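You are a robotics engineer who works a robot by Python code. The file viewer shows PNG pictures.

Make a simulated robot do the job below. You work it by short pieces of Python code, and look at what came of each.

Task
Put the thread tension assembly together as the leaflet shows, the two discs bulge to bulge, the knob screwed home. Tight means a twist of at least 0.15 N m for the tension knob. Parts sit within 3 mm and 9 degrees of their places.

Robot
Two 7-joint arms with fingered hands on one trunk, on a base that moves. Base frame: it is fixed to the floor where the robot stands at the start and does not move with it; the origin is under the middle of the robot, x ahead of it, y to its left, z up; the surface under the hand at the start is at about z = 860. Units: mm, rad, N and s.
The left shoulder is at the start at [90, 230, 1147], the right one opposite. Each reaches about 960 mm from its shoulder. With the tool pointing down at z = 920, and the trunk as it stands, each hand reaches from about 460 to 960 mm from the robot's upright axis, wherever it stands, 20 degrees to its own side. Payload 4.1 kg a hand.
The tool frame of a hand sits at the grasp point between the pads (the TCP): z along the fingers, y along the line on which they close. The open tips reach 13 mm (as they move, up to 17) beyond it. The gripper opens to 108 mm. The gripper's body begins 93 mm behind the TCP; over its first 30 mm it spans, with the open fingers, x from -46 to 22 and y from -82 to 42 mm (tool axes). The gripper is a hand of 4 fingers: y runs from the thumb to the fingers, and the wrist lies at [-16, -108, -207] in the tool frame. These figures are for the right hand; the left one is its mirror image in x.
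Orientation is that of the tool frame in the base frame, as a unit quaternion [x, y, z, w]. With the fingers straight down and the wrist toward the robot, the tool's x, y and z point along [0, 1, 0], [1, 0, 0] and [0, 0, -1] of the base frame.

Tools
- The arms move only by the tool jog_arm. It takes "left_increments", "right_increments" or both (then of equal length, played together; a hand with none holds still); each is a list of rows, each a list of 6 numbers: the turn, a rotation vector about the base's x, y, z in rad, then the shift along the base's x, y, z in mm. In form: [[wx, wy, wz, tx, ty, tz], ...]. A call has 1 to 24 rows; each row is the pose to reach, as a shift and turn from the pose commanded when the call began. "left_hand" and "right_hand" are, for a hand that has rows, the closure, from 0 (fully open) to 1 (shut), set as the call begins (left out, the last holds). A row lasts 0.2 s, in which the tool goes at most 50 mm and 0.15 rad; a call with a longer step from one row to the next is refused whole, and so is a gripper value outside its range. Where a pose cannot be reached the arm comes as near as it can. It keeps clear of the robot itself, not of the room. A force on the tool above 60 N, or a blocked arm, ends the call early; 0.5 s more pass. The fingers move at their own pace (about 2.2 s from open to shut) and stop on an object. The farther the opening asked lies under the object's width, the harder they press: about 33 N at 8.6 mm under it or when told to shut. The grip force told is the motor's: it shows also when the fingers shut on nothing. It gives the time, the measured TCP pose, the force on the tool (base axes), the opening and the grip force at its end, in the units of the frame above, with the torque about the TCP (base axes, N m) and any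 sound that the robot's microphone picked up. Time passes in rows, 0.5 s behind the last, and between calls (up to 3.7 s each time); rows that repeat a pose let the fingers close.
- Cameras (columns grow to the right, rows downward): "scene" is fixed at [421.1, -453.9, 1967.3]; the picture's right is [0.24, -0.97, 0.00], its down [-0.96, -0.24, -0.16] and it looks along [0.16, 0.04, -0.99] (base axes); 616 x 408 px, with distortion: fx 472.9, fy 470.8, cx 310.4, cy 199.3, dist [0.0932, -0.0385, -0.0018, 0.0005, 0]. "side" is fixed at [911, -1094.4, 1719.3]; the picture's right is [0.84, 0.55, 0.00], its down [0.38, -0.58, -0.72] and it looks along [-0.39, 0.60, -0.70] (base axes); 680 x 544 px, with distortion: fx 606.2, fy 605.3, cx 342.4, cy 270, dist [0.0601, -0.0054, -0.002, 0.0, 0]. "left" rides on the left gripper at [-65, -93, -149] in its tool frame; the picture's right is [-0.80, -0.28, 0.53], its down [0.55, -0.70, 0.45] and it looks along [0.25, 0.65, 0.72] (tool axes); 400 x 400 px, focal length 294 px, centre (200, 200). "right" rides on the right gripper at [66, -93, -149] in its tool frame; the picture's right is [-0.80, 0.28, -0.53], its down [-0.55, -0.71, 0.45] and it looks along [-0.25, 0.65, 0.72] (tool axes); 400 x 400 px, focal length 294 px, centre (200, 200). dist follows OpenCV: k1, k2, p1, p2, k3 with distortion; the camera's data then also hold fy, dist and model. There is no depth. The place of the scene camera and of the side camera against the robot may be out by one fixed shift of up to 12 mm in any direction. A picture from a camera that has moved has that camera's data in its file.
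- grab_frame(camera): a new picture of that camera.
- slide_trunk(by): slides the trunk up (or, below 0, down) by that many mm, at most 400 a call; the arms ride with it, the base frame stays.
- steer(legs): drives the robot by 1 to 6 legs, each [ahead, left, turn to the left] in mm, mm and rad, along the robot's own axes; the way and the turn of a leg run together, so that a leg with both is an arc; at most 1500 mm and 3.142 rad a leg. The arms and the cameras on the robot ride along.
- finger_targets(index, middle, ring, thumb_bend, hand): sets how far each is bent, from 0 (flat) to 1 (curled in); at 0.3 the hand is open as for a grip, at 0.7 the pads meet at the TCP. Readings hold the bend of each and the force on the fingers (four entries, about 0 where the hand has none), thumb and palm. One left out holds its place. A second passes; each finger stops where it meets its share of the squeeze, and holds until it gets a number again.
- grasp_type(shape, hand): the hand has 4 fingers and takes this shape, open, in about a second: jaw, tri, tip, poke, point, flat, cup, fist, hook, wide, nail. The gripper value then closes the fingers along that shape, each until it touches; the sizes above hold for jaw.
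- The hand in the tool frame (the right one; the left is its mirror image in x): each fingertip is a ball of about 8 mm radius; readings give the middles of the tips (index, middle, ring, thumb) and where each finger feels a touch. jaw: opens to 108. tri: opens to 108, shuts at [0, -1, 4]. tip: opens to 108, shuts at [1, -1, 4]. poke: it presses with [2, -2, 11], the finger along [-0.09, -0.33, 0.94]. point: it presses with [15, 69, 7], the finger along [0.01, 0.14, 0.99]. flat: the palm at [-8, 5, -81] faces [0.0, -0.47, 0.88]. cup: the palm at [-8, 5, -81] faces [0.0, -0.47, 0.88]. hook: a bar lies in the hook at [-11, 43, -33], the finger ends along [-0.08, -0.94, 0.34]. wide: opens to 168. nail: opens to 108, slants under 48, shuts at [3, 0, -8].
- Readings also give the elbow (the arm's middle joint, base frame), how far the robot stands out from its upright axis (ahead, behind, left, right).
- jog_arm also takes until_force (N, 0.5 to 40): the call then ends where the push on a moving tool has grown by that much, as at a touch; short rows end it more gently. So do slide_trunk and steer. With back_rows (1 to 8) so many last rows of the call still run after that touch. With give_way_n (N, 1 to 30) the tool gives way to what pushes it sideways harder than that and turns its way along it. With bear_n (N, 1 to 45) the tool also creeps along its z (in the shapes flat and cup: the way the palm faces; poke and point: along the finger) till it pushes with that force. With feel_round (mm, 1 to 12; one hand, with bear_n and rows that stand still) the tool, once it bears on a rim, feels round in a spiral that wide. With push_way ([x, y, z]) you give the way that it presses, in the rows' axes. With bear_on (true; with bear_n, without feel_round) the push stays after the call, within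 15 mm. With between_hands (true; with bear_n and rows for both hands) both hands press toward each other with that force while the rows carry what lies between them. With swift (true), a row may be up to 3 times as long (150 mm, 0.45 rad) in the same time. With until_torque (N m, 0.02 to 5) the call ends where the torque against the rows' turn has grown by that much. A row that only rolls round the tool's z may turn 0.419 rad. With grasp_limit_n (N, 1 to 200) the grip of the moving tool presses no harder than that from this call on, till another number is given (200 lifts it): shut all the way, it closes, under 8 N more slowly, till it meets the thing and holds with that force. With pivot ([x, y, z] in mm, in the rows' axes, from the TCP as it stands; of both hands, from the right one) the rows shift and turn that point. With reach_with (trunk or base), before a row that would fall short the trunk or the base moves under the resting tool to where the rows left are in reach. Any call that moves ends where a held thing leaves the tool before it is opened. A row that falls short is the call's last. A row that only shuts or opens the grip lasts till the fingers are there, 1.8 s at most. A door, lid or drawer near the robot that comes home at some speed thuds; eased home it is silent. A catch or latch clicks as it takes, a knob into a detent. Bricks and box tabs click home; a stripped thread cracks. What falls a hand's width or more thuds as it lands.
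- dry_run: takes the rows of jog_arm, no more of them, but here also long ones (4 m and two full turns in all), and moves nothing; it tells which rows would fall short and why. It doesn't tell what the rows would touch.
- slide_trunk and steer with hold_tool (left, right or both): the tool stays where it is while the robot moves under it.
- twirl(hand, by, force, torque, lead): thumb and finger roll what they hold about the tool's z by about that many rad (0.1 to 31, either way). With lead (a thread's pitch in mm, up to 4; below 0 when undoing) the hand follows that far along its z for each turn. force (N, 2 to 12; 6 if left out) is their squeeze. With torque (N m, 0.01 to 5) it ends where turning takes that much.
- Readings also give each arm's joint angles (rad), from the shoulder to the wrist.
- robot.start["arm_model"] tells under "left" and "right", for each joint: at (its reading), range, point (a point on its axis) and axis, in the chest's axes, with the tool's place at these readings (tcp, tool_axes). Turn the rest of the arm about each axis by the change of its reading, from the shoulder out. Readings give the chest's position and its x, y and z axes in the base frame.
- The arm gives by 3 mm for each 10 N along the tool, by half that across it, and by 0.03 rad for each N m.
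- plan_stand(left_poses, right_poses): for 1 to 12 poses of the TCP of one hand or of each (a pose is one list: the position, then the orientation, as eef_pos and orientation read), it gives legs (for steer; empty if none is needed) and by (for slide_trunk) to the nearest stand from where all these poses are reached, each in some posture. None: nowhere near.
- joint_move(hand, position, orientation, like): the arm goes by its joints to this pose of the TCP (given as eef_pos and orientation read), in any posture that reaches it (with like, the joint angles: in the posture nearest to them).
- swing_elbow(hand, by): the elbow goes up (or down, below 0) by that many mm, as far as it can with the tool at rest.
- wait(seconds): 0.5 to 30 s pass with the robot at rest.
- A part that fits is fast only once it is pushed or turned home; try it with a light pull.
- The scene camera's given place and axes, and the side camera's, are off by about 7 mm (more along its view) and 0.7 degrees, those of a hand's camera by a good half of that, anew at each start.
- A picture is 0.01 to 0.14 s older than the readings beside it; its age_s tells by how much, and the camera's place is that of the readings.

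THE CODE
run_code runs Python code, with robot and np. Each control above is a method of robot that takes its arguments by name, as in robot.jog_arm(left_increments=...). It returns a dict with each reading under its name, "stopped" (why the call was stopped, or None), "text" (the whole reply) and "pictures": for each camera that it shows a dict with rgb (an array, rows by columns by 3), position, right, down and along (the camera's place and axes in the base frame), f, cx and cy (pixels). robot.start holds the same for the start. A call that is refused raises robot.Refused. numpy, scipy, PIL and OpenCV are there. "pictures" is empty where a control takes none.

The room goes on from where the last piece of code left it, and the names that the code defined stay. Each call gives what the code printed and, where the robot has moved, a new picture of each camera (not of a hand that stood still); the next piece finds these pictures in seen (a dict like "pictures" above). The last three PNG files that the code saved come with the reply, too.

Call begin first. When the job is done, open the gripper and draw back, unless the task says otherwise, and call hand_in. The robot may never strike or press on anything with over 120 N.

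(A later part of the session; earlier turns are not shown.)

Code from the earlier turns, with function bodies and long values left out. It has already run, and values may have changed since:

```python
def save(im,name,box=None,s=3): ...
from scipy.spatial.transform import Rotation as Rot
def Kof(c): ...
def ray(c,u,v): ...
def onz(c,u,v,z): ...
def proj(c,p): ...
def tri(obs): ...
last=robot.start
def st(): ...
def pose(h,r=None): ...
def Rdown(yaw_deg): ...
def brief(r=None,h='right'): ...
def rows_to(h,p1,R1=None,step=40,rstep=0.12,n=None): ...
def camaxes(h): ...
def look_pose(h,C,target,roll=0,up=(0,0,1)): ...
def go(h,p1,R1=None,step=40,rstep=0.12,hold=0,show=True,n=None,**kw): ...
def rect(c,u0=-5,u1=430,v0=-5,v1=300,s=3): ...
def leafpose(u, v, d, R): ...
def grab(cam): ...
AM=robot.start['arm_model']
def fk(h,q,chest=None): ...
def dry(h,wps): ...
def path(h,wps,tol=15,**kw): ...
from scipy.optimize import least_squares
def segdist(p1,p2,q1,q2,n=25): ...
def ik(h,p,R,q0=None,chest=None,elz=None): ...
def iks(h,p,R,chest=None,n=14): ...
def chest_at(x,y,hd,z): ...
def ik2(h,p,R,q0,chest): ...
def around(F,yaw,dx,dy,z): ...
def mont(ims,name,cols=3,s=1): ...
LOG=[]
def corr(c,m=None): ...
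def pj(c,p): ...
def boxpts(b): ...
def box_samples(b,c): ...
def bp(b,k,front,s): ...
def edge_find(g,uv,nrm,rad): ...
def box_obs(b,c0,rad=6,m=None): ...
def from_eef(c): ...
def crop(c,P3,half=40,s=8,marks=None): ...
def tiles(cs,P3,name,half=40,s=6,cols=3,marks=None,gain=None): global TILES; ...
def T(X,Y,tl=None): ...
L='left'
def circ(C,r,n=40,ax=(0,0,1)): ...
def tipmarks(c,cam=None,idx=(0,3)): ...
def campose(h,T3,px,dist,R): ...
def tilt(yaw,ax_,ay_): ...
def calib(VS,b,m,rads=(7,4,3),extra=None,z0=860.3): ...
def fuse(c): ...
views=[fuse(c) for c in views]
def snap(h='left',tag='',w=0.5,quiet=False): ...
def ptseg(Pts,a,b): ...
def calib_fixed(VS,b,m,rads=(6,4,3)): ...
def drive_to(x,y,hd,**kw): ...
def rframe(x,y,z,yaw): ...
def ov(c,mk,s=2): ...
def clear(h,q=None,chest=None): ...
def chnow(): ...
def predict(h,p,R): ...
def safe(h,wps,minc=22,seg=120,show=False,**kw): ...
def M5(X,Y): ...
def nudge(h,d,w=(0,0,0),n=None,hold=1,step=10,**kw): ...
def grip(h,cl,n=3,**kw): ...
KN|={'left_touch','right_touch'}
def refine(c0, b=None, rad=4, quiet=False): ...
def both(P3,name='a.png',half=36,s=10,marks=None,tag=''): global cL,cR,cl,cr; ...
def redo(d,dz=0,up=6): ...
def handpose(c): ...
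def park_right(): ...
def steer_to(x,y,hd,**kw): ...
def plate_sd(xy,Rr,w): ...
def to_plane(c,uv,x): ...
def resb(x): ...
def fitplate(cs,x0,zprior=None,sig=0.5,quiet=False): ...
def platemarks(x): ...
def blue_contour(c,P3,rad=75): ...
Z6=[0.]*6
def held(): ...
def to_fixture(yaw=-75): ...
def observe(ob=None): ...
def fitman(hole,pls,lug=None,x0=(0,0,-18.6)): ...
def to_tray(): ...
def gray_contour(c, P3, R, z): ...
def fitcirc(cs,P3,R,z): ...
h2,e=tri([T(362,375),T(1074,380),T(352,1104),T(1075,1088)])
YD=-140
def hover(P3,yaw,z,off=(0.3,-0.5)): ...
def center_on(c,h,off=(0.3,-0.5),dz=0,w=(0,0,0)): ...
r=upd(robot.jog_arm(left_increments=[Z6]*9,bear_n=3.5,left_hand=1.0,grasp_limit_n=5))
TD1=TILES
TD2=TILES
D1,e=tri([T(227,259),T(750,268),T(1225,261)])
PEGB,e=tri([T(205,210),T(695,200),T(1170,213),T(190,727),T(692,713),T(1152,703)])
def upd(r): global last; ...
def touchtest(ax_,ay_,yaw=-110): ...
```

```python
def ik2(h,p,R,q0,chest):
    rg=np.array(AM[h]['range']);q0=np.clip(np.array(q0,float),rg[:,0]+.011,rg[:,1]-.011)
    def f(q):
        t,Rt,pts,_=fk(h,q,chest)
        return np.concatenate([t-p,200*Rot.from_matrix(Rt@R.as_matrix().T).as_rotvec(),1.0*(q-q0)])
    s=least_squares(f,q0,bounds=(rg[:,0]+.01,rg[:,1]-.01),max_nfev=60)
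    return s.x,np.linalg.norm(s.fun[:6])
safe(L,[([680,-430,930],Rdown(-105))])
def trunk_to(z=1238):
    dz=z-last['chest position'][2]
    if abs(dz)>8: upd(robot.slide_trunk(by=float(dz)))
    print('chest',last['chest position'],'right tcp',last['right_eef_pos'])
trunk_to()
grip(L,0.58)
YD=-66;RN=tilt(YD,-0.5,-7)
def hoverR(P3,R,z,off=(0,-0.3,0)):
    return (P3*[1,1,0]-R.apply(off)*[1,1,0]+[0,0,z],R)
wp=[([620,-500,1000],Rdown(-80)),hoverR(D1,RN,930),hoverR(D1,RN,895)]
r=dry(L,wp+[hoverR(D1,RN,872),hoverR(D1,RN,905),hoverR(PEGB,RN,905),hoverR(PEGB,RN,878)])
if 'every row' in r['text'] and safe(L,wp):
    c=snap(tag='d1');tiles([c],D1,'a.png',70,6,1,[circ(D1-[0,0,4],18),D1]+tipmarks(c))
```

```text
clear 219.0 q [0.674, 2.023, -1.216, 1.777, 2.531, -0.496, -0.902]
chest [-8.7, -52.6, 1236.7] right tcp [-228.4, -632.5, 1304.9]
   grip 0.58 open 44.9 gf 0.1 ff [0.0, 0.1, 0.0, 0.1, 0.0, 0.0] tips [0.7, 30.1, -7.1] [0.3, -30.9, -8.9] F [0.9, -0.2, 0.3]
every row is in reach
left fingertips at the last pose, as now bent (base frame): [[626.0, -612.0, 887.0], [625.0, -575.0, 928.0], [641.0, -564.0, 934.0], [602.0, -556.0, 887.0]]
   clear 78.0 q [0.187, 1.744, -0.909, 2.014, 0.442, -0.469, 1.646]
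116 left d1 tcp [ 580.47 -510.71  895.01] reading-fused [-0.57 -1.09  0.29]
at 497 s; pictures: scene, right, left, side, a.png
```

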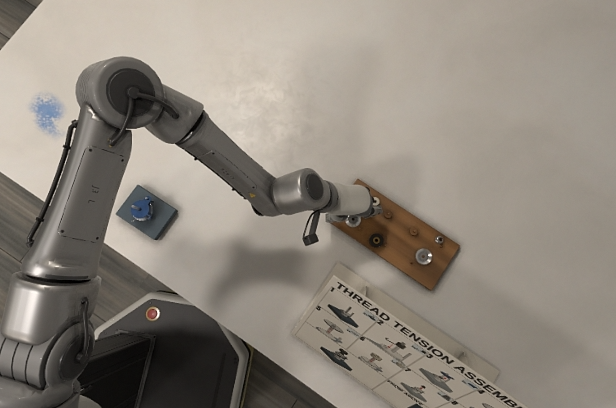

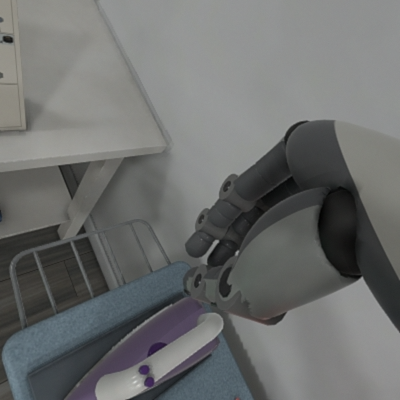

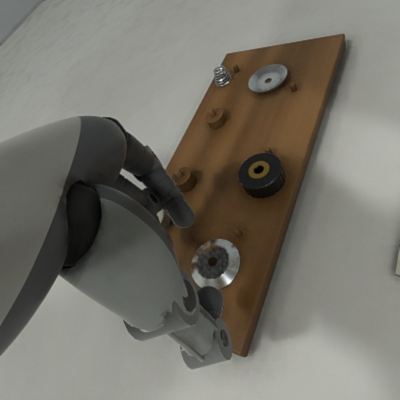

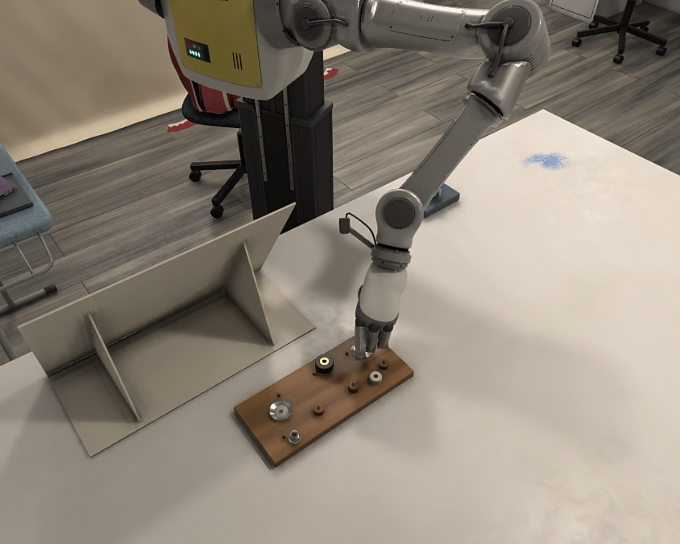

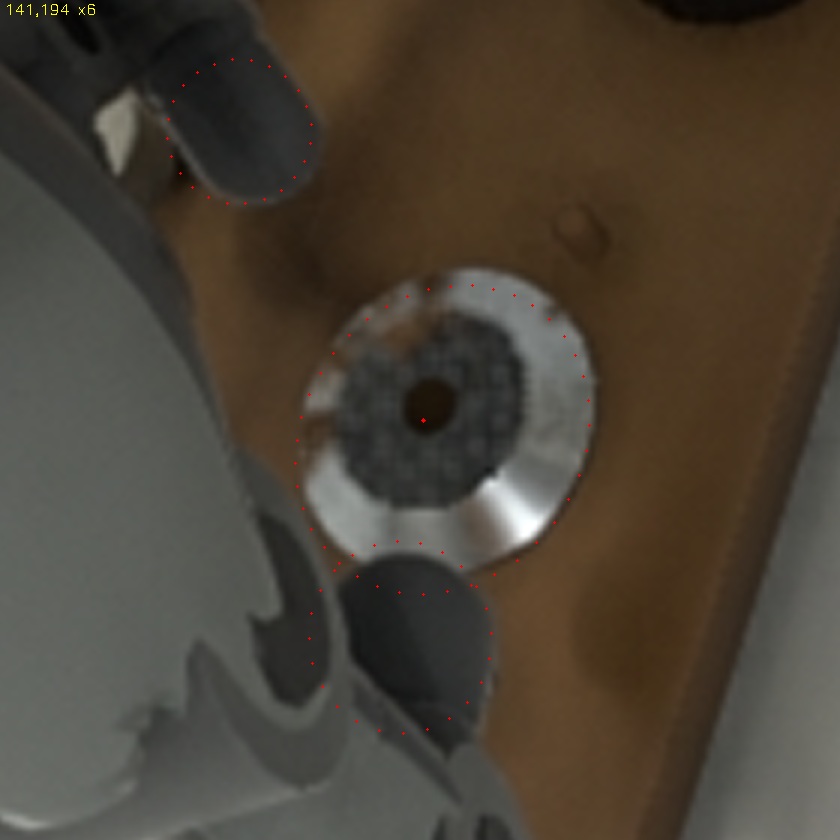

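```python
h=onz(*T(430,406),876.8);print(h);h=0.7*h+0.3*D1
d=(h-c['R'].apply([0,-0.3,0])-c['tcp'])*[1,1,0];print(d)
nudge(L,d+[0,0,-12],step=4,until_force=2.5)
r=nudge(L,[0,0,-16],step=1.5,hold=0,until_force=2);brief(h=L)
r=upd(robot.jog_arm(left_increments=[Z6]*5,bear_n=4));brief(h=L);print(last.get('left_touch'))
c0=snap(tag='d1')
r=upd(robot.jog_arm(left_increments=[Z6]*9,bear_n=4,left_hand=1.0,grasp_limit_n=7));brief(h=L);print(last.get('left_touch'),last['left_fingertips'])
c1=snap(tag='d1')
nudge(L,[0,0,8],step=4);brief(h=L);print(last.get('left_touch'),last['left_fingertips'])
c2=snap(tag='d1',w=1.5);held()
mont([crop(c,c['tcp'],50,5) for c in (c0,c1,c2)],'a.png',3)
```

```text
[ 580.35 -513.87  876.8 ]
[ 0.26 -2.98 -0.  ]
t=500.2 stop=stopped in row 8 (left hand): the force on the tool changed by as much as was asked; the commanded pose now lies on the row's line, as far along as the tool got p=[ 582.8 -516.2  875.1] yaw=-65.8 z=[-0.111, -0.054, -0.992] F=[0.8, 0.4, 0.4] T=[-0.03, 0.0, -0.01] open=45.1 gf=0.1 ff=[0.0, 0.1, 0.1, 0.1, 0.7, 0.0] elbow=[617.6, -113.2, 1262.4]
t=501.5 stop=None p=[ 582.4 -516.   875.2] yaw=-66.0 z=[-0.106, -0.057, -0.993] F=[-0.3, -0.6, 4.5] T=[0.12, 0.01, 0.0] open=45.3 gf=0.0 ff=[0.1, 0.0, 0.0, 0.1, 4.7, 0.0] elbow=[618.8, -110.3, 1259.7]
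[None, None, None, [7.0, -24.3, -0.6]]
117 left d1 tcp [ 582.06 -515.47  874.39] reading-fused [ 0.34 -0.53  0.81]
t=504.2 stop=None p=[ 582.3 -516.4  875. ] yaw=-66.0 z=[-0.108, -0.06, -0.992] F=[-0.7, 0.2, 3.3] T=[0.06, 0.03, 0.0] open=27.4 gf=6.8 ff=[6.4, 0.0, 0.0, 0.0, 8.3, 0.0] elbow=[618.8, -110.3, 1259.7]
[[-1.1, 16.3, 0.2], None, None, [1.8, -18.0, -0.3]] [[-1.2, 19.4, -8.5], [8.9, -4.4, -61.4], [26.1, -6.4, -69.1], [0.1, -23.0, -9.0]]
118 left d1 tcp [ 581.96 -515.89  874.32] reading-fused [ 0.34 -0.51  0.78]
t=505.7 stop=None p=[ 582.1 -517.7  880.1] yaw=-66.0 z=[-0.108, -0.06, -0.992] F=[0.0, 0.6, 0.4] T=[0.03, -0.04, 0.06] open=26.9 gf=3.2 ff=[2.8, 0.0, 0.0, 0.1, 2.4, 0.0] elbow=[615.6, -108.8, 1264.2]
[[0.0, 17.1, 0.5], None, None, [-0.6, -19.5, 0.6]] [[-1.3, 21.5, -6.5], [8.8, -3.7, -59.4], [27.2, -6.5, -67.6], [0.1, -23.0, -9.0]]
119 left d1 tcp [ 582.51 -518.19  879.97] reading-fused [-0.51  0.49  0.13]
   held? [2.8, 0.0, 0.1, 0.0, 2.5, 0.0] [[0.4, 17.1, -0.3], None, None, [-0.3, -19.2, 0.5]]
at 507 s; pictures: scene, left, side, a.png
```

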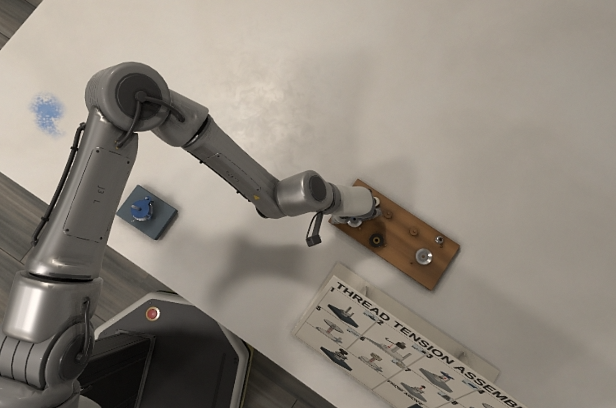

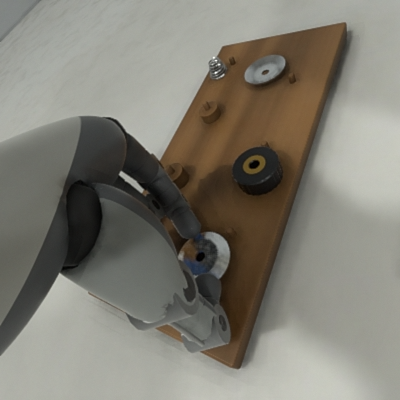

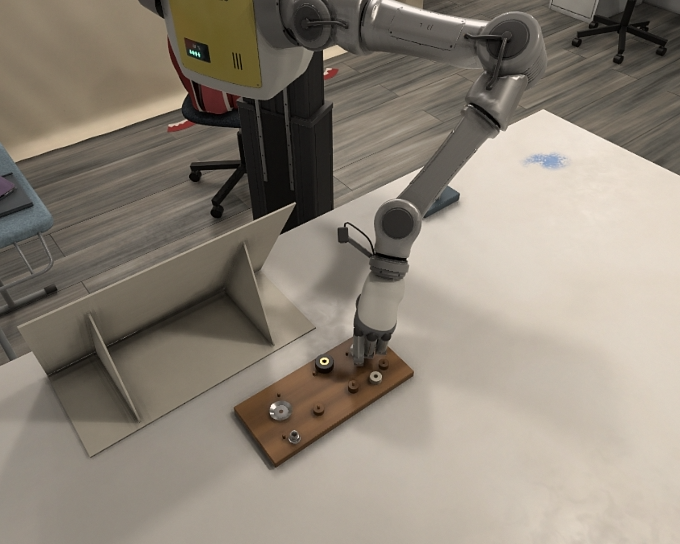

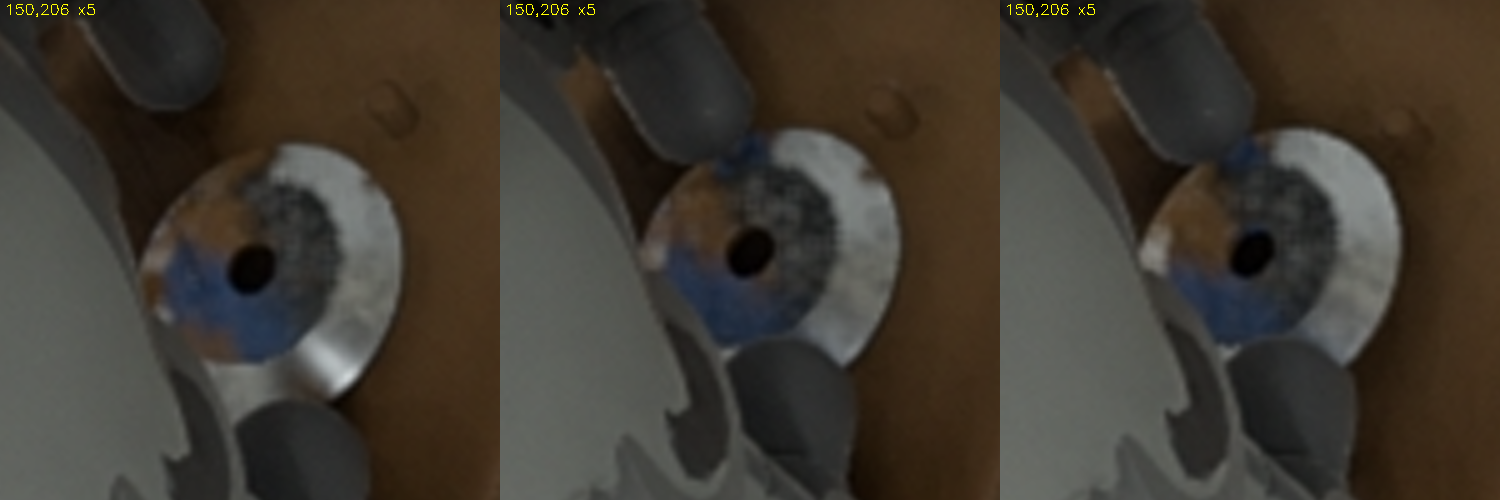

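```python
hl=onz(corr(c1),150+250.5/5-.5,206+252.5/5-.5,876.8);offD=hl-c1['tcp'];print(offD)
nudge(L,[0,0,17],step=3);held()
c=snap(tag='d1',quiet=True)
d=(PEGB-offD-c['tcp'])*[1,1,0];print(d)
nudge(L,d,step=5);held()
c=snap(tag='d1');print('hole rel peg',c['tcp']+offD-PEGB)
KNOB=np.array([545.9,-574.6,886.]);PEGA=np.array([588.6,-652.4,890.5])
tiles([c],c['tcp']+[-25,-25,-10],'a.png',110,5,1,[c['tcp']+offD,PEGB,KNOB,PEGA,circ(KNOB,7.8),h2])
```

```text
[-1.15  1.29  2.48]
   held? [2.7, 0.0, 0.1, 0.1, 2.5, 0.1] [[-0.7, 17.3, 0.5], None, None, [0.4, -18.1, -0.8]]
[ 30.35 -71.15  -0.  ]
   held? [2.6, 0.1, 0.1, 0.0, 2.5, 0.0] [[0.1, 17.0, -0.1], None, None, [0.1, -20.4, -0.1]]
121 left d1 tcp [ 613.81 -588.85  897.72] reading-fused [ 0.39  0.15 -0.42]
hole rel peg [ 0.33 -1.38  9.53]
at 513 s; pictures: scene, left, side, a.png
```

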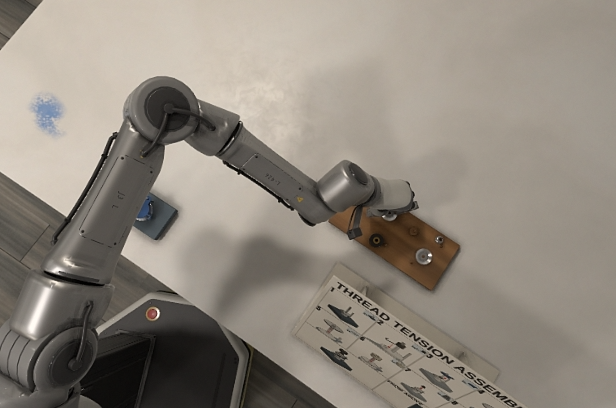

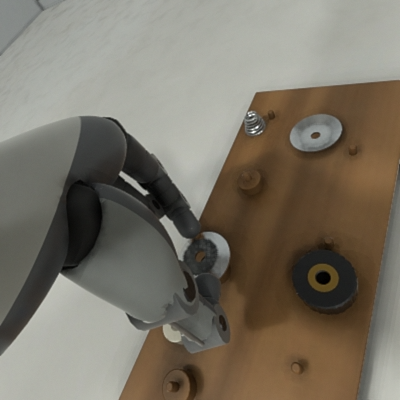

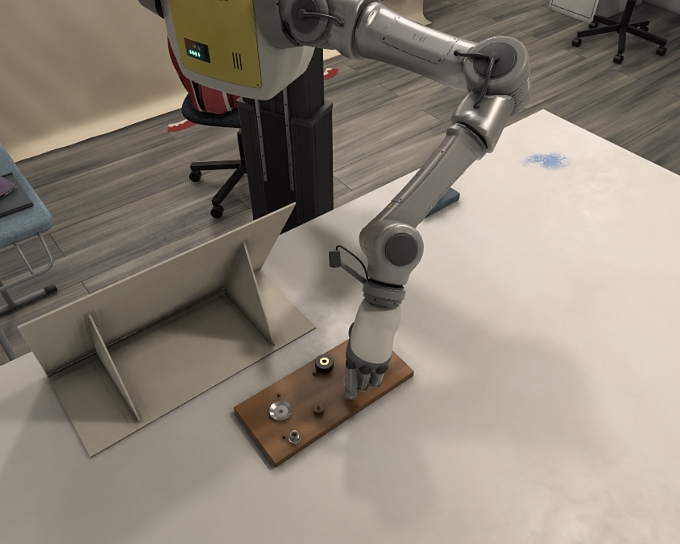

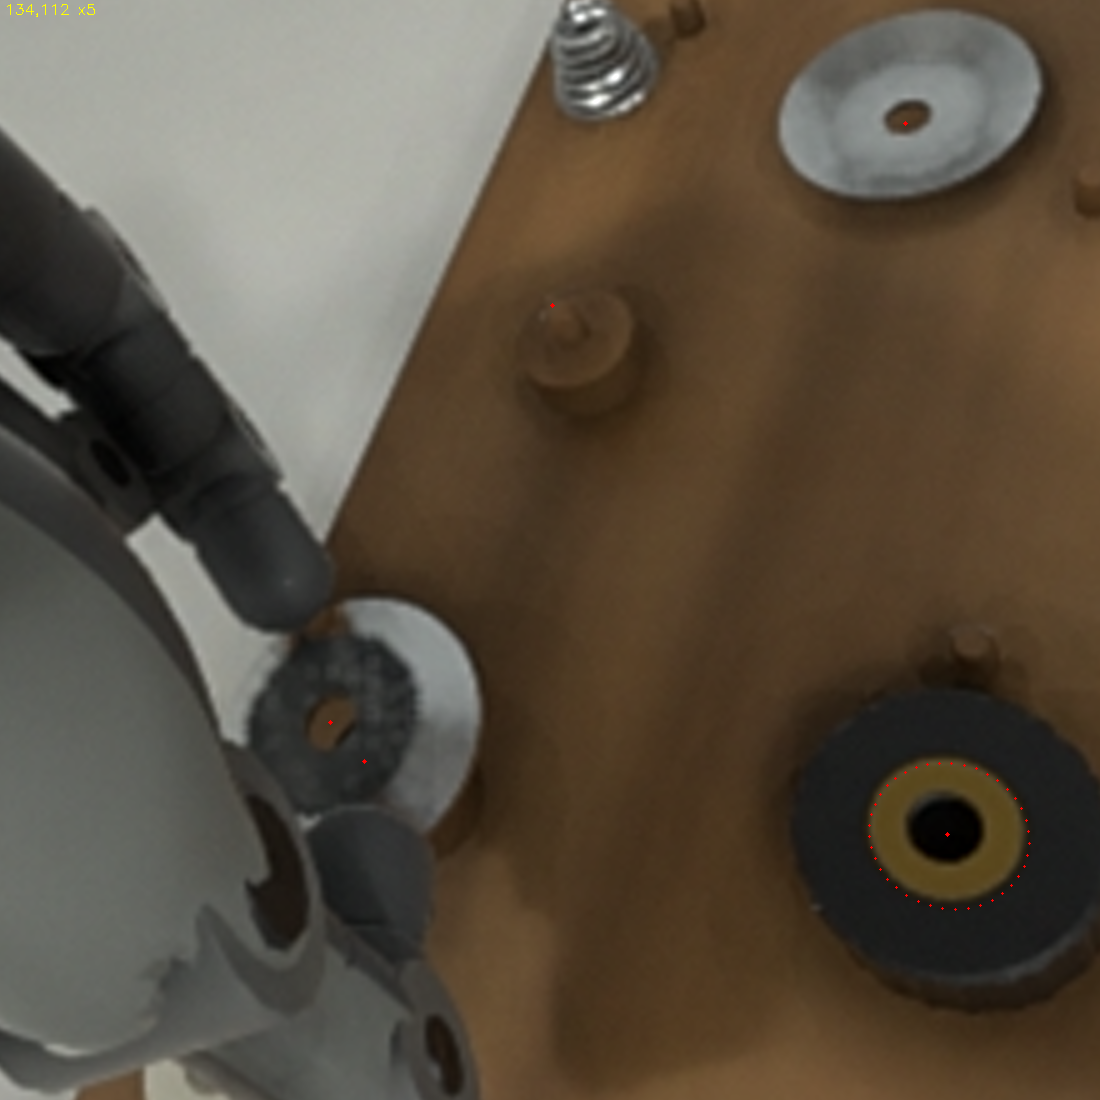

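```python
nudge(L,[-0.2,0.3,-6],step=1,hold=0,until_force=1.5);held()
c=snap(tag='d1');print('hole rel peg',c['tcp']+offD-PEGB)
tiles([c],c['tcp'],'a.png',35,10,1,[c['tcp']+offD,PEGB],gain=0.7)
```

```text
held? [2.7, 0.0, 0.0, 0.0, 2.5, 0.0] [[0.6, 17.4, -0.6], None, None, [0.3, -19.0, -0.3]]
122 left d1 tcp [ 612.94 -587.45  891.78] reading-fused [-0.34  0.95 -0.28]
hole rel peg [-0.55  0.02  3.59]
at 516 s; pictures: scene, left, side, a.png
```

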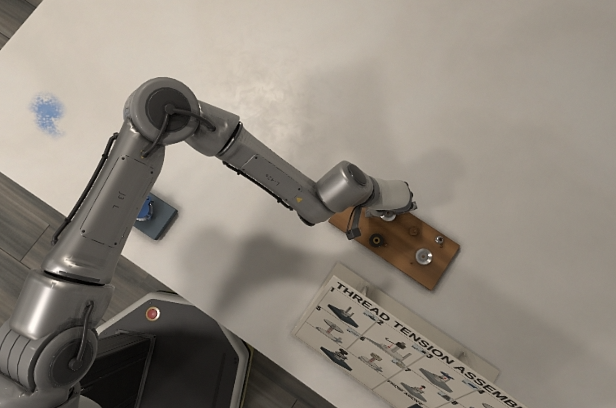

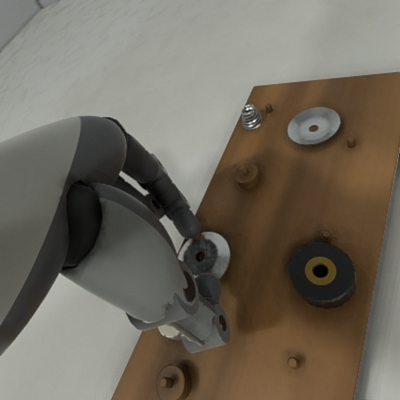

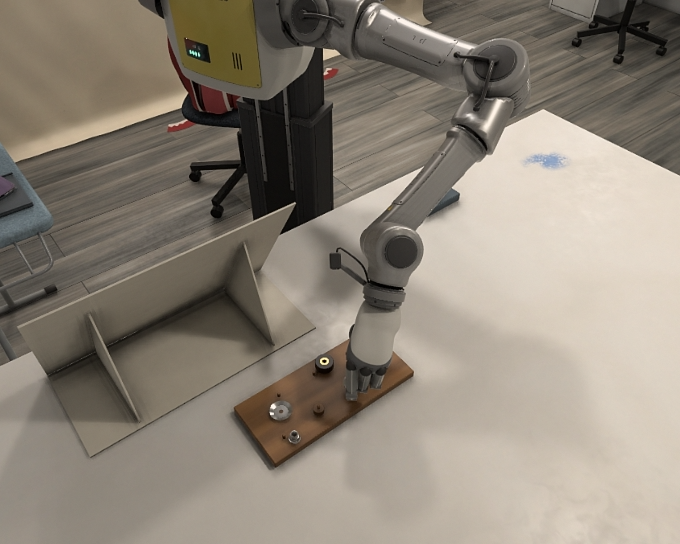

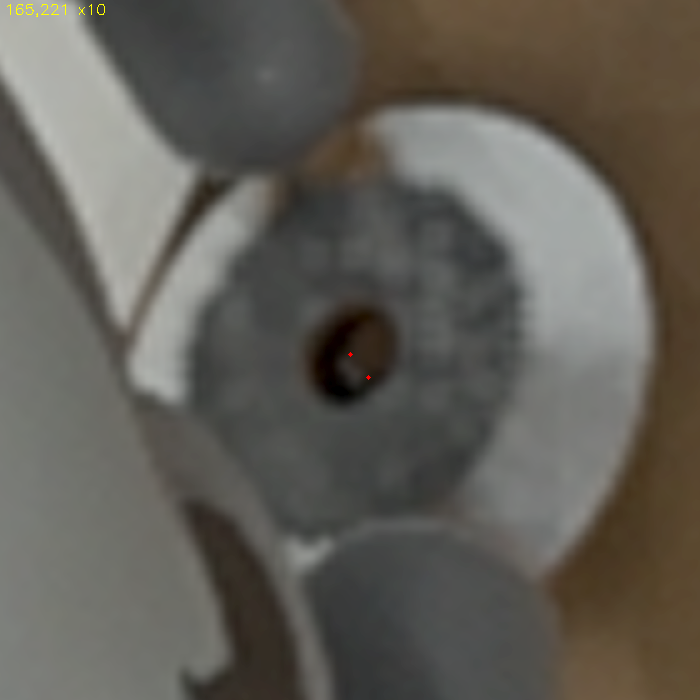

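```python
nudge(L,[0,-1.2,0],hold=0)
r=nudge(L,[0,0,-10],step=0.8,hold=0,until_force=1.2);brief(h=L);held()
c=snap(tag='d1');print('hole rel peg',c['tcp']+offD-PEGB)
tiles([c],c['tcp'],'a.png',35,10,1,[PEGB],gain=0.7)
```

```text
t=519.1 stop=stopped in row 12 (left hand): the force on the tool changed by as much as was asked; the commanded pose now lies on the row's line, as far along as the tool got p=[ 611.9 -589.3  882.3] yaw=-66.0 z=[-0.107, -0.062, -0.992] F=[0.3, 0.6, 1.0] T=[-0.01, 0.02, 0.03] open=27.7 gf=3.0 ff=[3.0, 0.0, 0.0, 0.0, 2.8, 0.1] elbow=[614.6, -153.9, 1228.5]
   held? [3.0, 0.0, 0.0, 0.0, 2.8, 0.1] [[-1.3, 17.1, 0.0], None, None, [-0.3, -18.6, 0.2]]
123 left d1 tcp [ 612.77 -588.86  882.93] reading-fused [-0.47 -0.54 -0.63]
hole rel peg [-0.72 -1.39 -5.26]
at 520 s; pictures: scene, left, side, a.png
```

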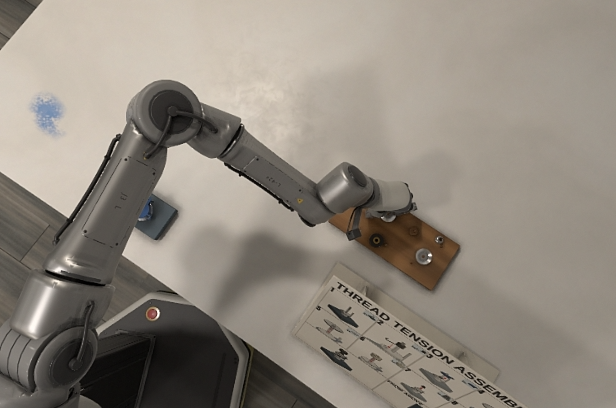

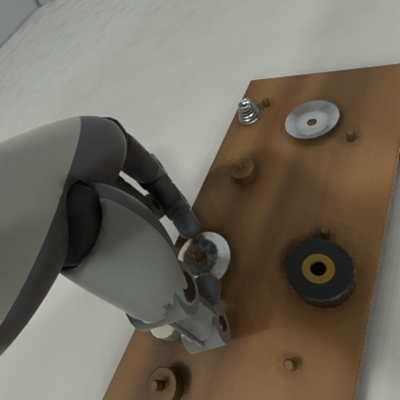

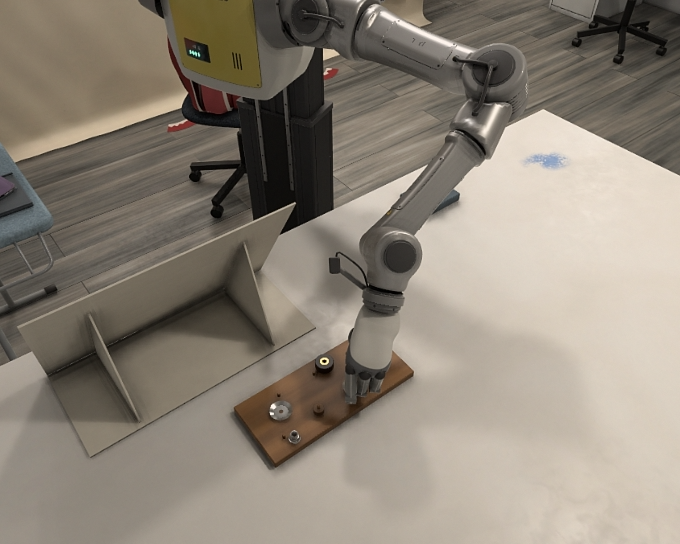

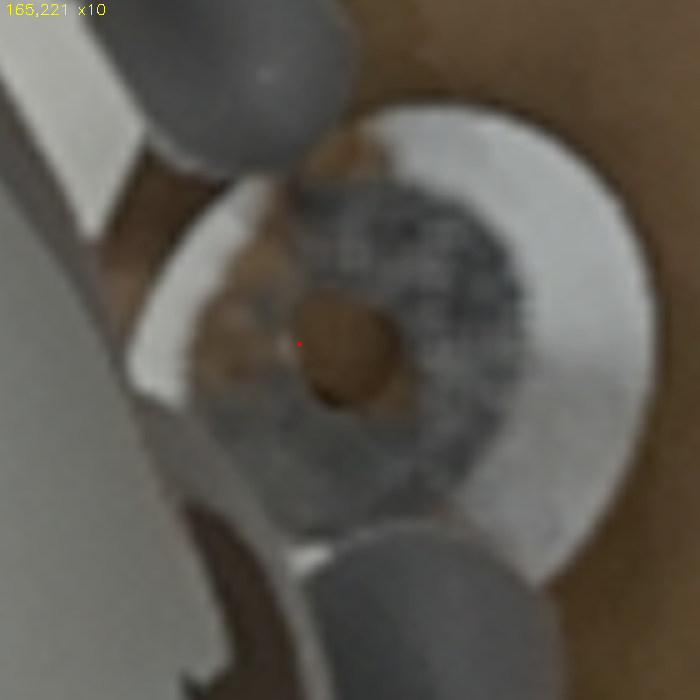

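```python
grip(L,0.57,n=4)
nudge(L,[0,0,60],step=8,until_force=3)
r=upd(robot.grasp_type(shape='tri',hand=L));print(r['left_opening'],r['left_fingertips'])
for clo in (0.5,0.66,0.56):
    grip(L,clo,n=3);print(last['left_fingertips'])
YD=-70
PB3=np.array([612.2,-586.6,886.])
safe(L,[hoverR(PB3,Rdown(YD),935,(0,-1,0)),hoverR(PB3,Rdown(YD),915,(0,-1,0))])
c=snap(tag='d1');tiles([c],PB3+[0,0,10],'a.png',75,6,1,[circ(PB3-[0,0,4],18),PB3]+tipmarks(c,idx=(0,1,3)))
```

```text
grip 0.57 open 46.6 gf 0.0 ff [0.0, 0.0, 0.0, 0.0, 0.1, 0.0] tips [-0.3, 30.6, -6.8] [1.8, -31.2, -9.3] F [0.0, 0.5, 0.1]
102.8 [[-9.0, 60.3, 3.7], [10.6, 56.3, 4.2], [26.9, -8.0, -59.9], [7.4, -60.1, 1.8]]
   grip 0.5 open 54.6 gf 0.1 ff [0.1, 0.1, 0.0, 0.1, 0.0, 0.0] tips [-9.1, 35.1, 4.5] [1.8, -34.6, 2.1] F [0.0, 0.1, 0.1]
[[-9.1, 35.1, 4.5], [10.0, 35.0, 3.6], [26.9, -8.0, -59.9], [1.8, -34.6, 2.1]]
   grip 0.66 open 38.5 gf 0.0 ff [0.1, 0.0, 0.0, 0.0, 0.1, 0.0] tips [-8.9, 25.2, 4.6] [1.7, -26.9, 3.1] F [-0.5, 0.2, -1.2]
[[-8.9, 25.2, 4.6], [10.3, 26.4, 4.1], [26.6, -8.2, -59.8], [1.7, -26.9, 3.1]]
   grip 0.56 open 47.0 gf 0.0 ff [0.0, 0.0, 0.0, 0.0, 0.1, 0.0] tips [-9.1, 31.1, 3.6] [3.3, -32.1, 3.7] F [-0.3, 0.3, 0.7]
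[[-9.1, 31.1, 3.6], [8.6, 31.3, 3.9], [26.8, -7.5, -60.0], [3.3, -32.1, 3.7]]
   clear 70.0 q [0.506, 1.599, -0.984, 1.852, 0.801, -0.656, 1.162]
124 left d1 tcp [ 610.99 -587.86  915.16] reading-fused [-0.19  0.56 -0.06]
at 532 s; pictures: scene, left, side, a.png
```

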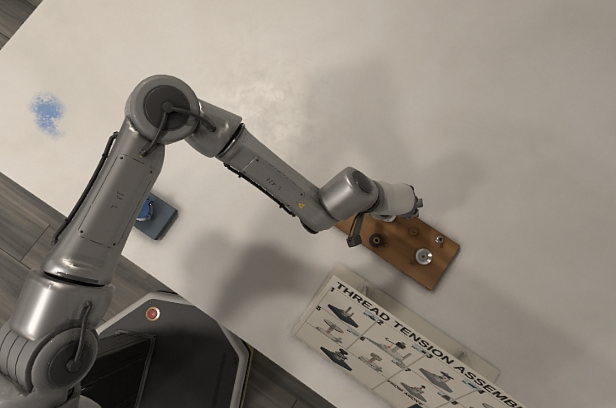

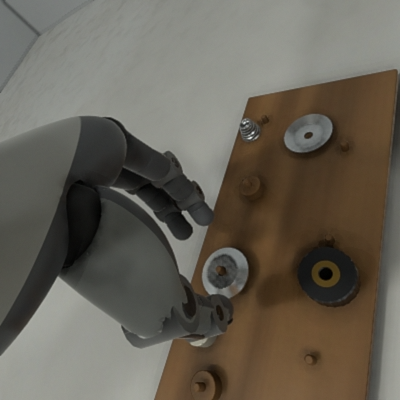

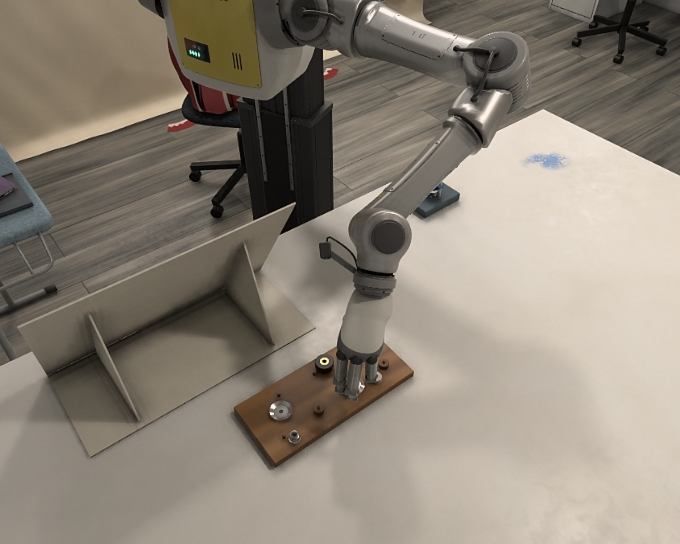

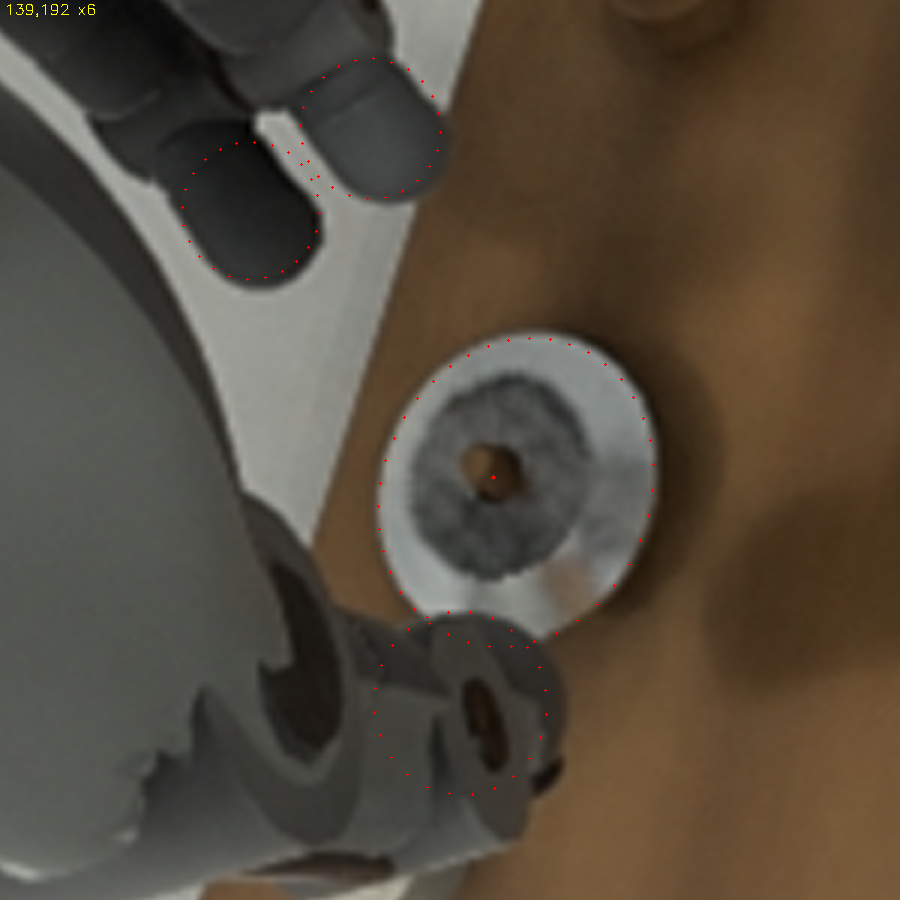

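```python
h=onz(*T(497,473),886.);print(h)
center_on(c,h,off=(0.6,0.5),dz=-20)
r=nudge(L,[0,0,-12],step=1.2,hold=0,until_force=1.5);brief(h=L);print(last.get('left_touch'))
nudge(L,[0,0,0.6],hold=0)
c0=snap(tag='d1');print('part in tool',c0['R'].inv().apply(h-c0['tcp']))
grip(L,1.0,n=8,grasp_limit_n=6);print(last.get('left_touch'),last['left_fingertips'])
c1=snap(tag='d1');print(last['left_mean force'])
nudge(L,[0,0,14],step=2,until_force=3);brief(h=L);print(last.get('left_touch'),last['left_fingertips'])
c2=snap(tag='d1',w=1.5);held()
mont([crop(c,c['tcp'],50,5) for c in (c0,c1,c2)],'a.png',3)
```

```text
[ 611.71 -586.93  886.  ]
   part in tool [ 1.23 -0.74 29.15]
t=535.8 stop=stopped in row 10 (left hand): the force on the tool changed by as much as was asked; the commanded pose now lies on the row's line, as far along as the tool got p=[ 612.2 -588.5  887. ] yaw=-69.6 z=[-0.007, -0.005, -1.0] F=[1.0, -0.7, 1.4] T=[0.03, 0.04, -0.03] open=47.3 gf=0.0 ff=[0.0, 0.2, 0.0, 0.0, 0.5, 0.0] elbow=[614.5, -163.5, 1227.6]
[None, None, None, [-0.8, -35.6, 12.6]]
125 left d1 tcp [ 611.49 -587.63  887.07] reading-fused [-0.19  0.33 -0.17]
part in tool [ 0.46 -0.58  1.06]
   grip 1.0 open 30.3 gf 6.3 ff [2.8, 2.6, 0.0, 0.0, 4.4, 0.0] tips [-10.1, 21.8, 4.2] [2.2, -23.4, 3.2] F [1.4, -0.3, 0.6]
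[[-7.6, 16.0, 3.5], [7.7, 16.5, 3.7], None, [-0.1, -18.2, 2.6]] [[-10.1, 21.8, 4.2], [10.2, 20.9, 4.5], [27.3, -4.2, -70.9], [2.2, -23.4, 3.2]]
126 left d1 tcp [ 611.65 -587.78  887.17] reading-fused [-0.25  0.38 -0.17]
[0.89, -0.79, 0.23]
t=542.1 stop=None p=[ 612.7 -586.6  901. ] yaw=-69.6 z=[-0.007, -0.005, -1.0] F=[-0.8, -0.3, -0.2] T=[0.01, -0.02, 0.03] open=28.5 gf=5.8 ff=[2.4, 2.3, 0.1, 0.0, 4.4, 0.0] elbow=[617.3, -157.1, 1237.6]
[[-8.6, 15.7, 4.0], [6.6, 15.2, 3.5], None, [0.1, -17.8, 5.5]] [[-9.5, 20.8, 4.2], [10.2, 20.9, 4.5], [27.3, -4.2, -70.9], [2.2, -23.4, 3.2]]
127 left d1 tcp [ 612.35 -586.84  901.28] reading-fused [ 0.25  0.24 -0.28]
   held? [2.7, 2.4, 0.0, 0.1, 4.8, 0.1] [[-8.1, 15.7, 4.1], [7.2, 15.2, 4.2], None, [-0.1, -18.0, 3.6]]
at 544 s; pictures: scene, left, side, a.png
```

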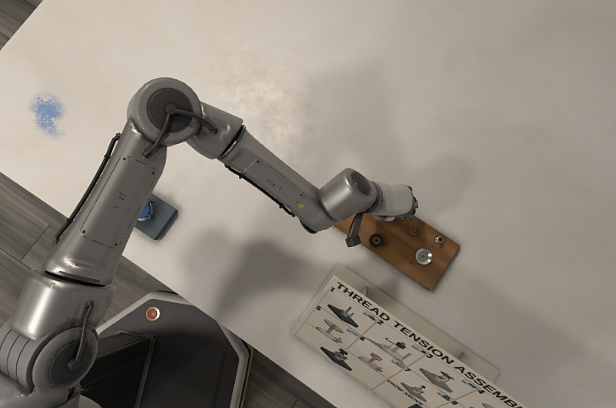

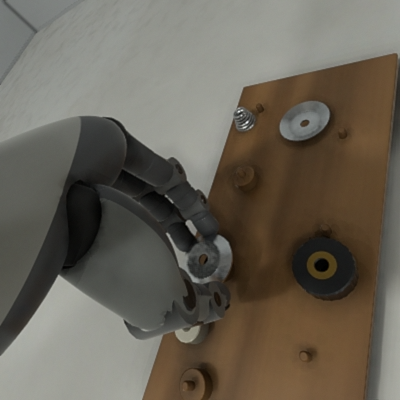

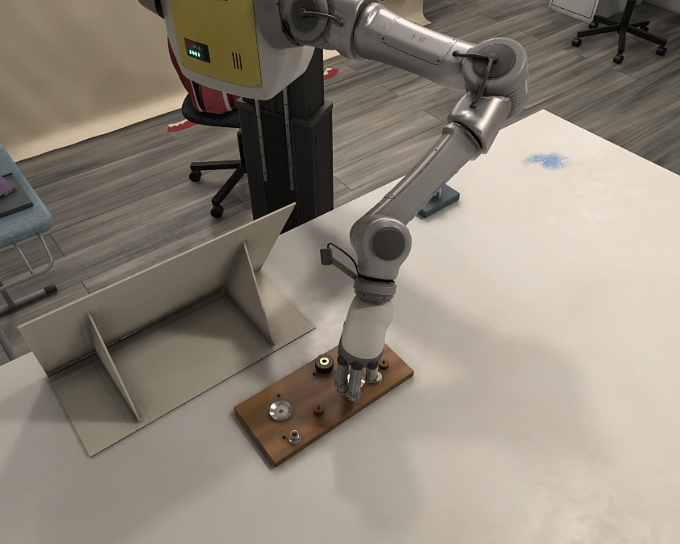

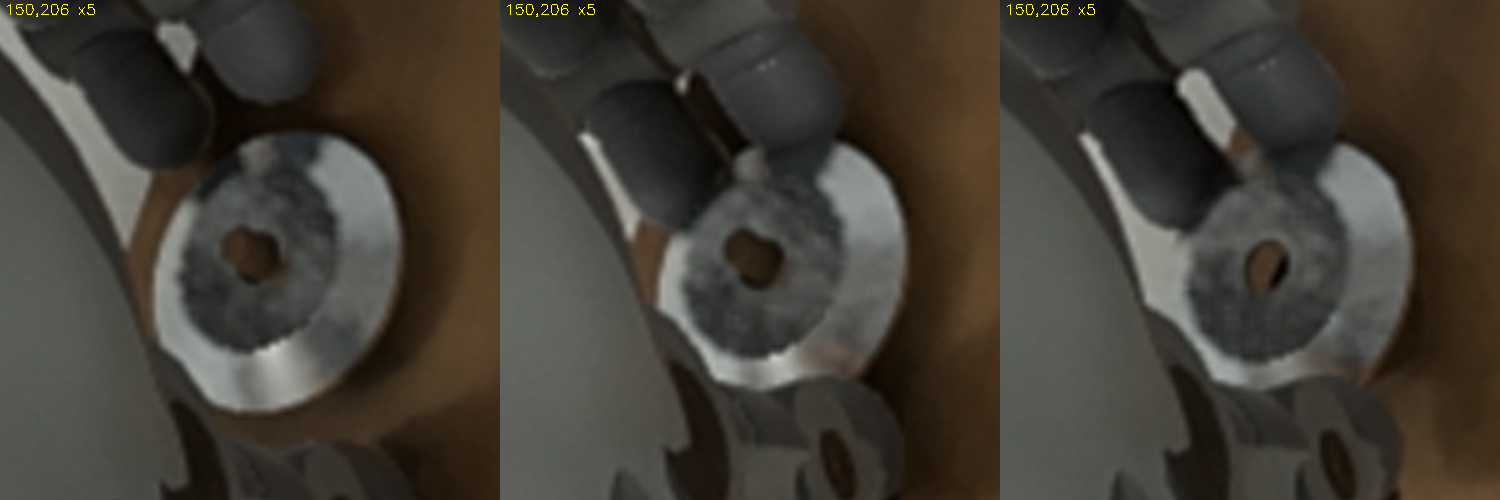

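```python
ok=to_fixture(-80);print(ok)
```

```text
clear 59.0 q [0.531, 1.648, -0.96, 1.885, 0.878, -0.681, 1.121]
   held? [2.6, 2.3, 0.0, 0.0, 4.7, 0.0] [[-7.7, 16.3, 3.2], [7.1, 16.0, 4.0], None, [-0.3, -17.4, 5.0]]
   >> heard: thud
   >> stopped in row 3 (left hand): the held thing left the tool; the commanded pose is now the measured one
HALT: off by 72.11969217904357 stopped in row 3 (left hand): the held thing left the tool; the commanded pose is now the measured one
time: 549.0
left_eef_pos: [617.0, -400.7, 987.6]
left_orientation: [1.0, 0.012, 0.002, -0.001]
left_force: [-0.1, -0.4, 0.8]
left_torque: [0.0, -0.01, -0.01]
left_opening: 16.5
left_gripper_force: 0.1
left_shape: tri
left_bend: [0.65, 0.65, 0.95, 0.63]
left_finger forces: [0.1, 0.0, 0.0, 0.0, 0.0, 0.0]
left_fingertips: [[-9.3, 14.2, 3.8], [10.2, 15.1, 3.9], [27.1, -7.6, -60.1], [0.0, -17.9, 3.1]]

False
at 549 s; pictures: scene, left, side
```

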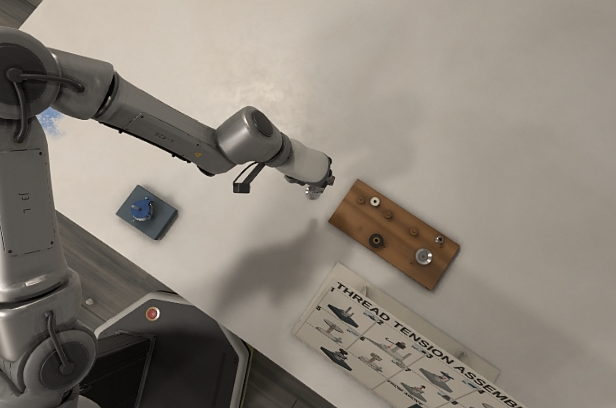

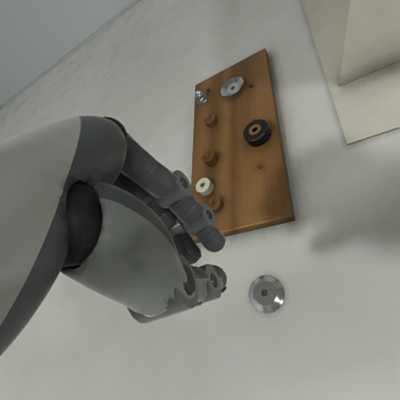

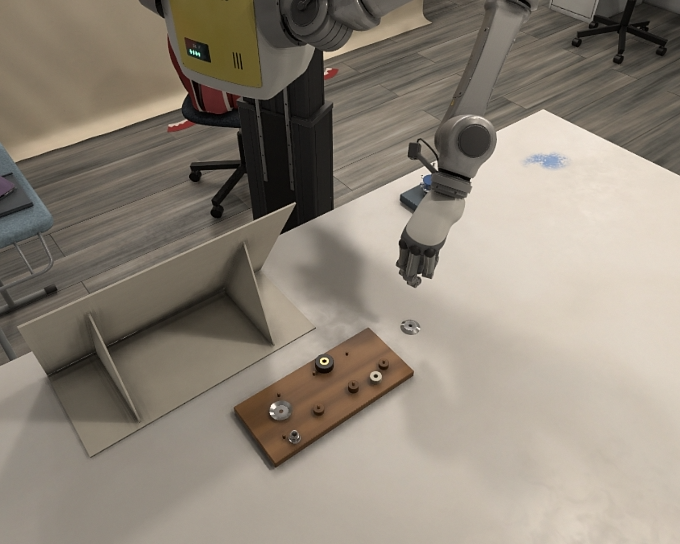

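```python
g0=onz(corr(snap(tag='x',quiet=True)),265,293,863);print(g0)
r=upd(robot.grasp_type(shape='nail',hand=L));grip(L,0.58,grasp_limit_n=5)
n1=len(views)
for dp,yaw in [([45,30,930],-75),([75,-10,925],-125)]:
    if not safe(L,[(g0*[1,1,0]+dp,Rdown(yaw))]): break
    snap(tag='d1c')
DV=views[n1-1:]
tiles(DV,g0,'a.png',40,6,3,gain=0.8)
for t in LOG[-14:]:
    for l in t.split('\n'):
        if l.startswith(('time','left_touch','left_joint a','stopped')): print(l)
```

```text
[ 621.21 -406.26  863.  ]
   grip 0.58 open 45.3 gf 0.1 ff [0.1, 0.0, 0.0, 0.0, 0.0, 0.0] tips [0.2, 29.8, -7.5] [2.3, -31.3, -9.4] F [0.7, -0.6, 0.7]
   clear 222.0 q [1.447, 2.138, -2.363, 2.019, 0.377, -0.15, 1.342]
129 left d1c tcp [ 664.74 -376.43  930.22] reading-fused [-0.84  0.73  0.18]
   clear 252.0 q [0.951, 1.848, -1.929, 1.403, 0.038, 0.798, 1.138]
130 left d1c tcp [ 696.05 -416.19  925.33] reading-fused [-0.05 -1.31 -0.43]
time: 542.1
left_touch: [[-8.6, 15.7, 4.0], [6.6, 15.2, 3.5], -, [0.1, -17.8, 5.5]]
left_joint angles: [0.482, 1.576, -0.979, 1.834, 0.77, -0.646, 1.175]
time: 543.6
left_touch: [[-8.1, 15.7, 4.1], [7.2, 15.2, 4.2], -, [-0.1, -18.0, 3.6]]
left_joint angles: [0.482, 1.574, -0.979, 1.834, 0.77, -0.646, 1.175]
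time: 545.1
left_touch: [[-7.7, 16.3, 3.2], [7.1, 16.0, 4.0], -, [-0.3, -17.4, 5.0]]
left_joint angles: [0.531, 1.648, -0.96, 1.885, 0.878, -0.681, 1.121]
time: 546.4
left_touch: [[-7.7, 16.6, 5.2], [6.9, 16.1, 4.0], -, [0.2, -17.9, 4.8]]
left_joint angles: [0.379, 1.897, -1.0, 2.021, 0.887, -0.365, 1.045]
time: 547.9
left_touch: [[-7.7, 15.2, 4.0], [7.0, 14.4, 4.5], -, [-0.1, -18.0, 4.1]]
left_joint angles: [0.278, 2.129, -1.121, 2.107, 0.843, -0.017, 0.976]
time: 549.0
left_joint angles: [0.639, 2.178, -1.496, 2.175, 0.745, -0.04, 0.997]
stopped in row 3 (left hand): the held thing left the tool; the commanded pose is now the measured one
time: 549.9
left_joint angles: [0.641, 2.18, -1.499, 2.175, 0.745, -0.04, 0.997]
time: 550.8
left_joint angles: [0.639, 2.18, -1.496, 2.176, 0.745, -0.04, 0.997]
time: 553.0
left_joint angles: [0.639, 2.18, -1.496, 2.175, 0.745, -0.04, 0.997]
time: 554.2
left_joint angles: [1.447, 2.138, -2.363, 2.019, 0.377, -0.15, 1.342]
time: 554.7
left_joint angles: [1.449, 2.138, -2.365, 2.019, 0.375, -0.15, 1.342]
time: 555.8
left_joint angles: [0.986, 2.0, -1.981, 1.745, 0.22, 0.34, 1.262]
time: 557.0
left_joint angles: [0.951, 1.848, -1.929, 1.403, 0.038, 0.798, 1.138]
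time: 557.5
left_joint angles: [0.953, 1.85, -1.929, 1.403, 0.038, 0.794, 1.141]
at 558 s; pictures: scene, left, side, a.png
```

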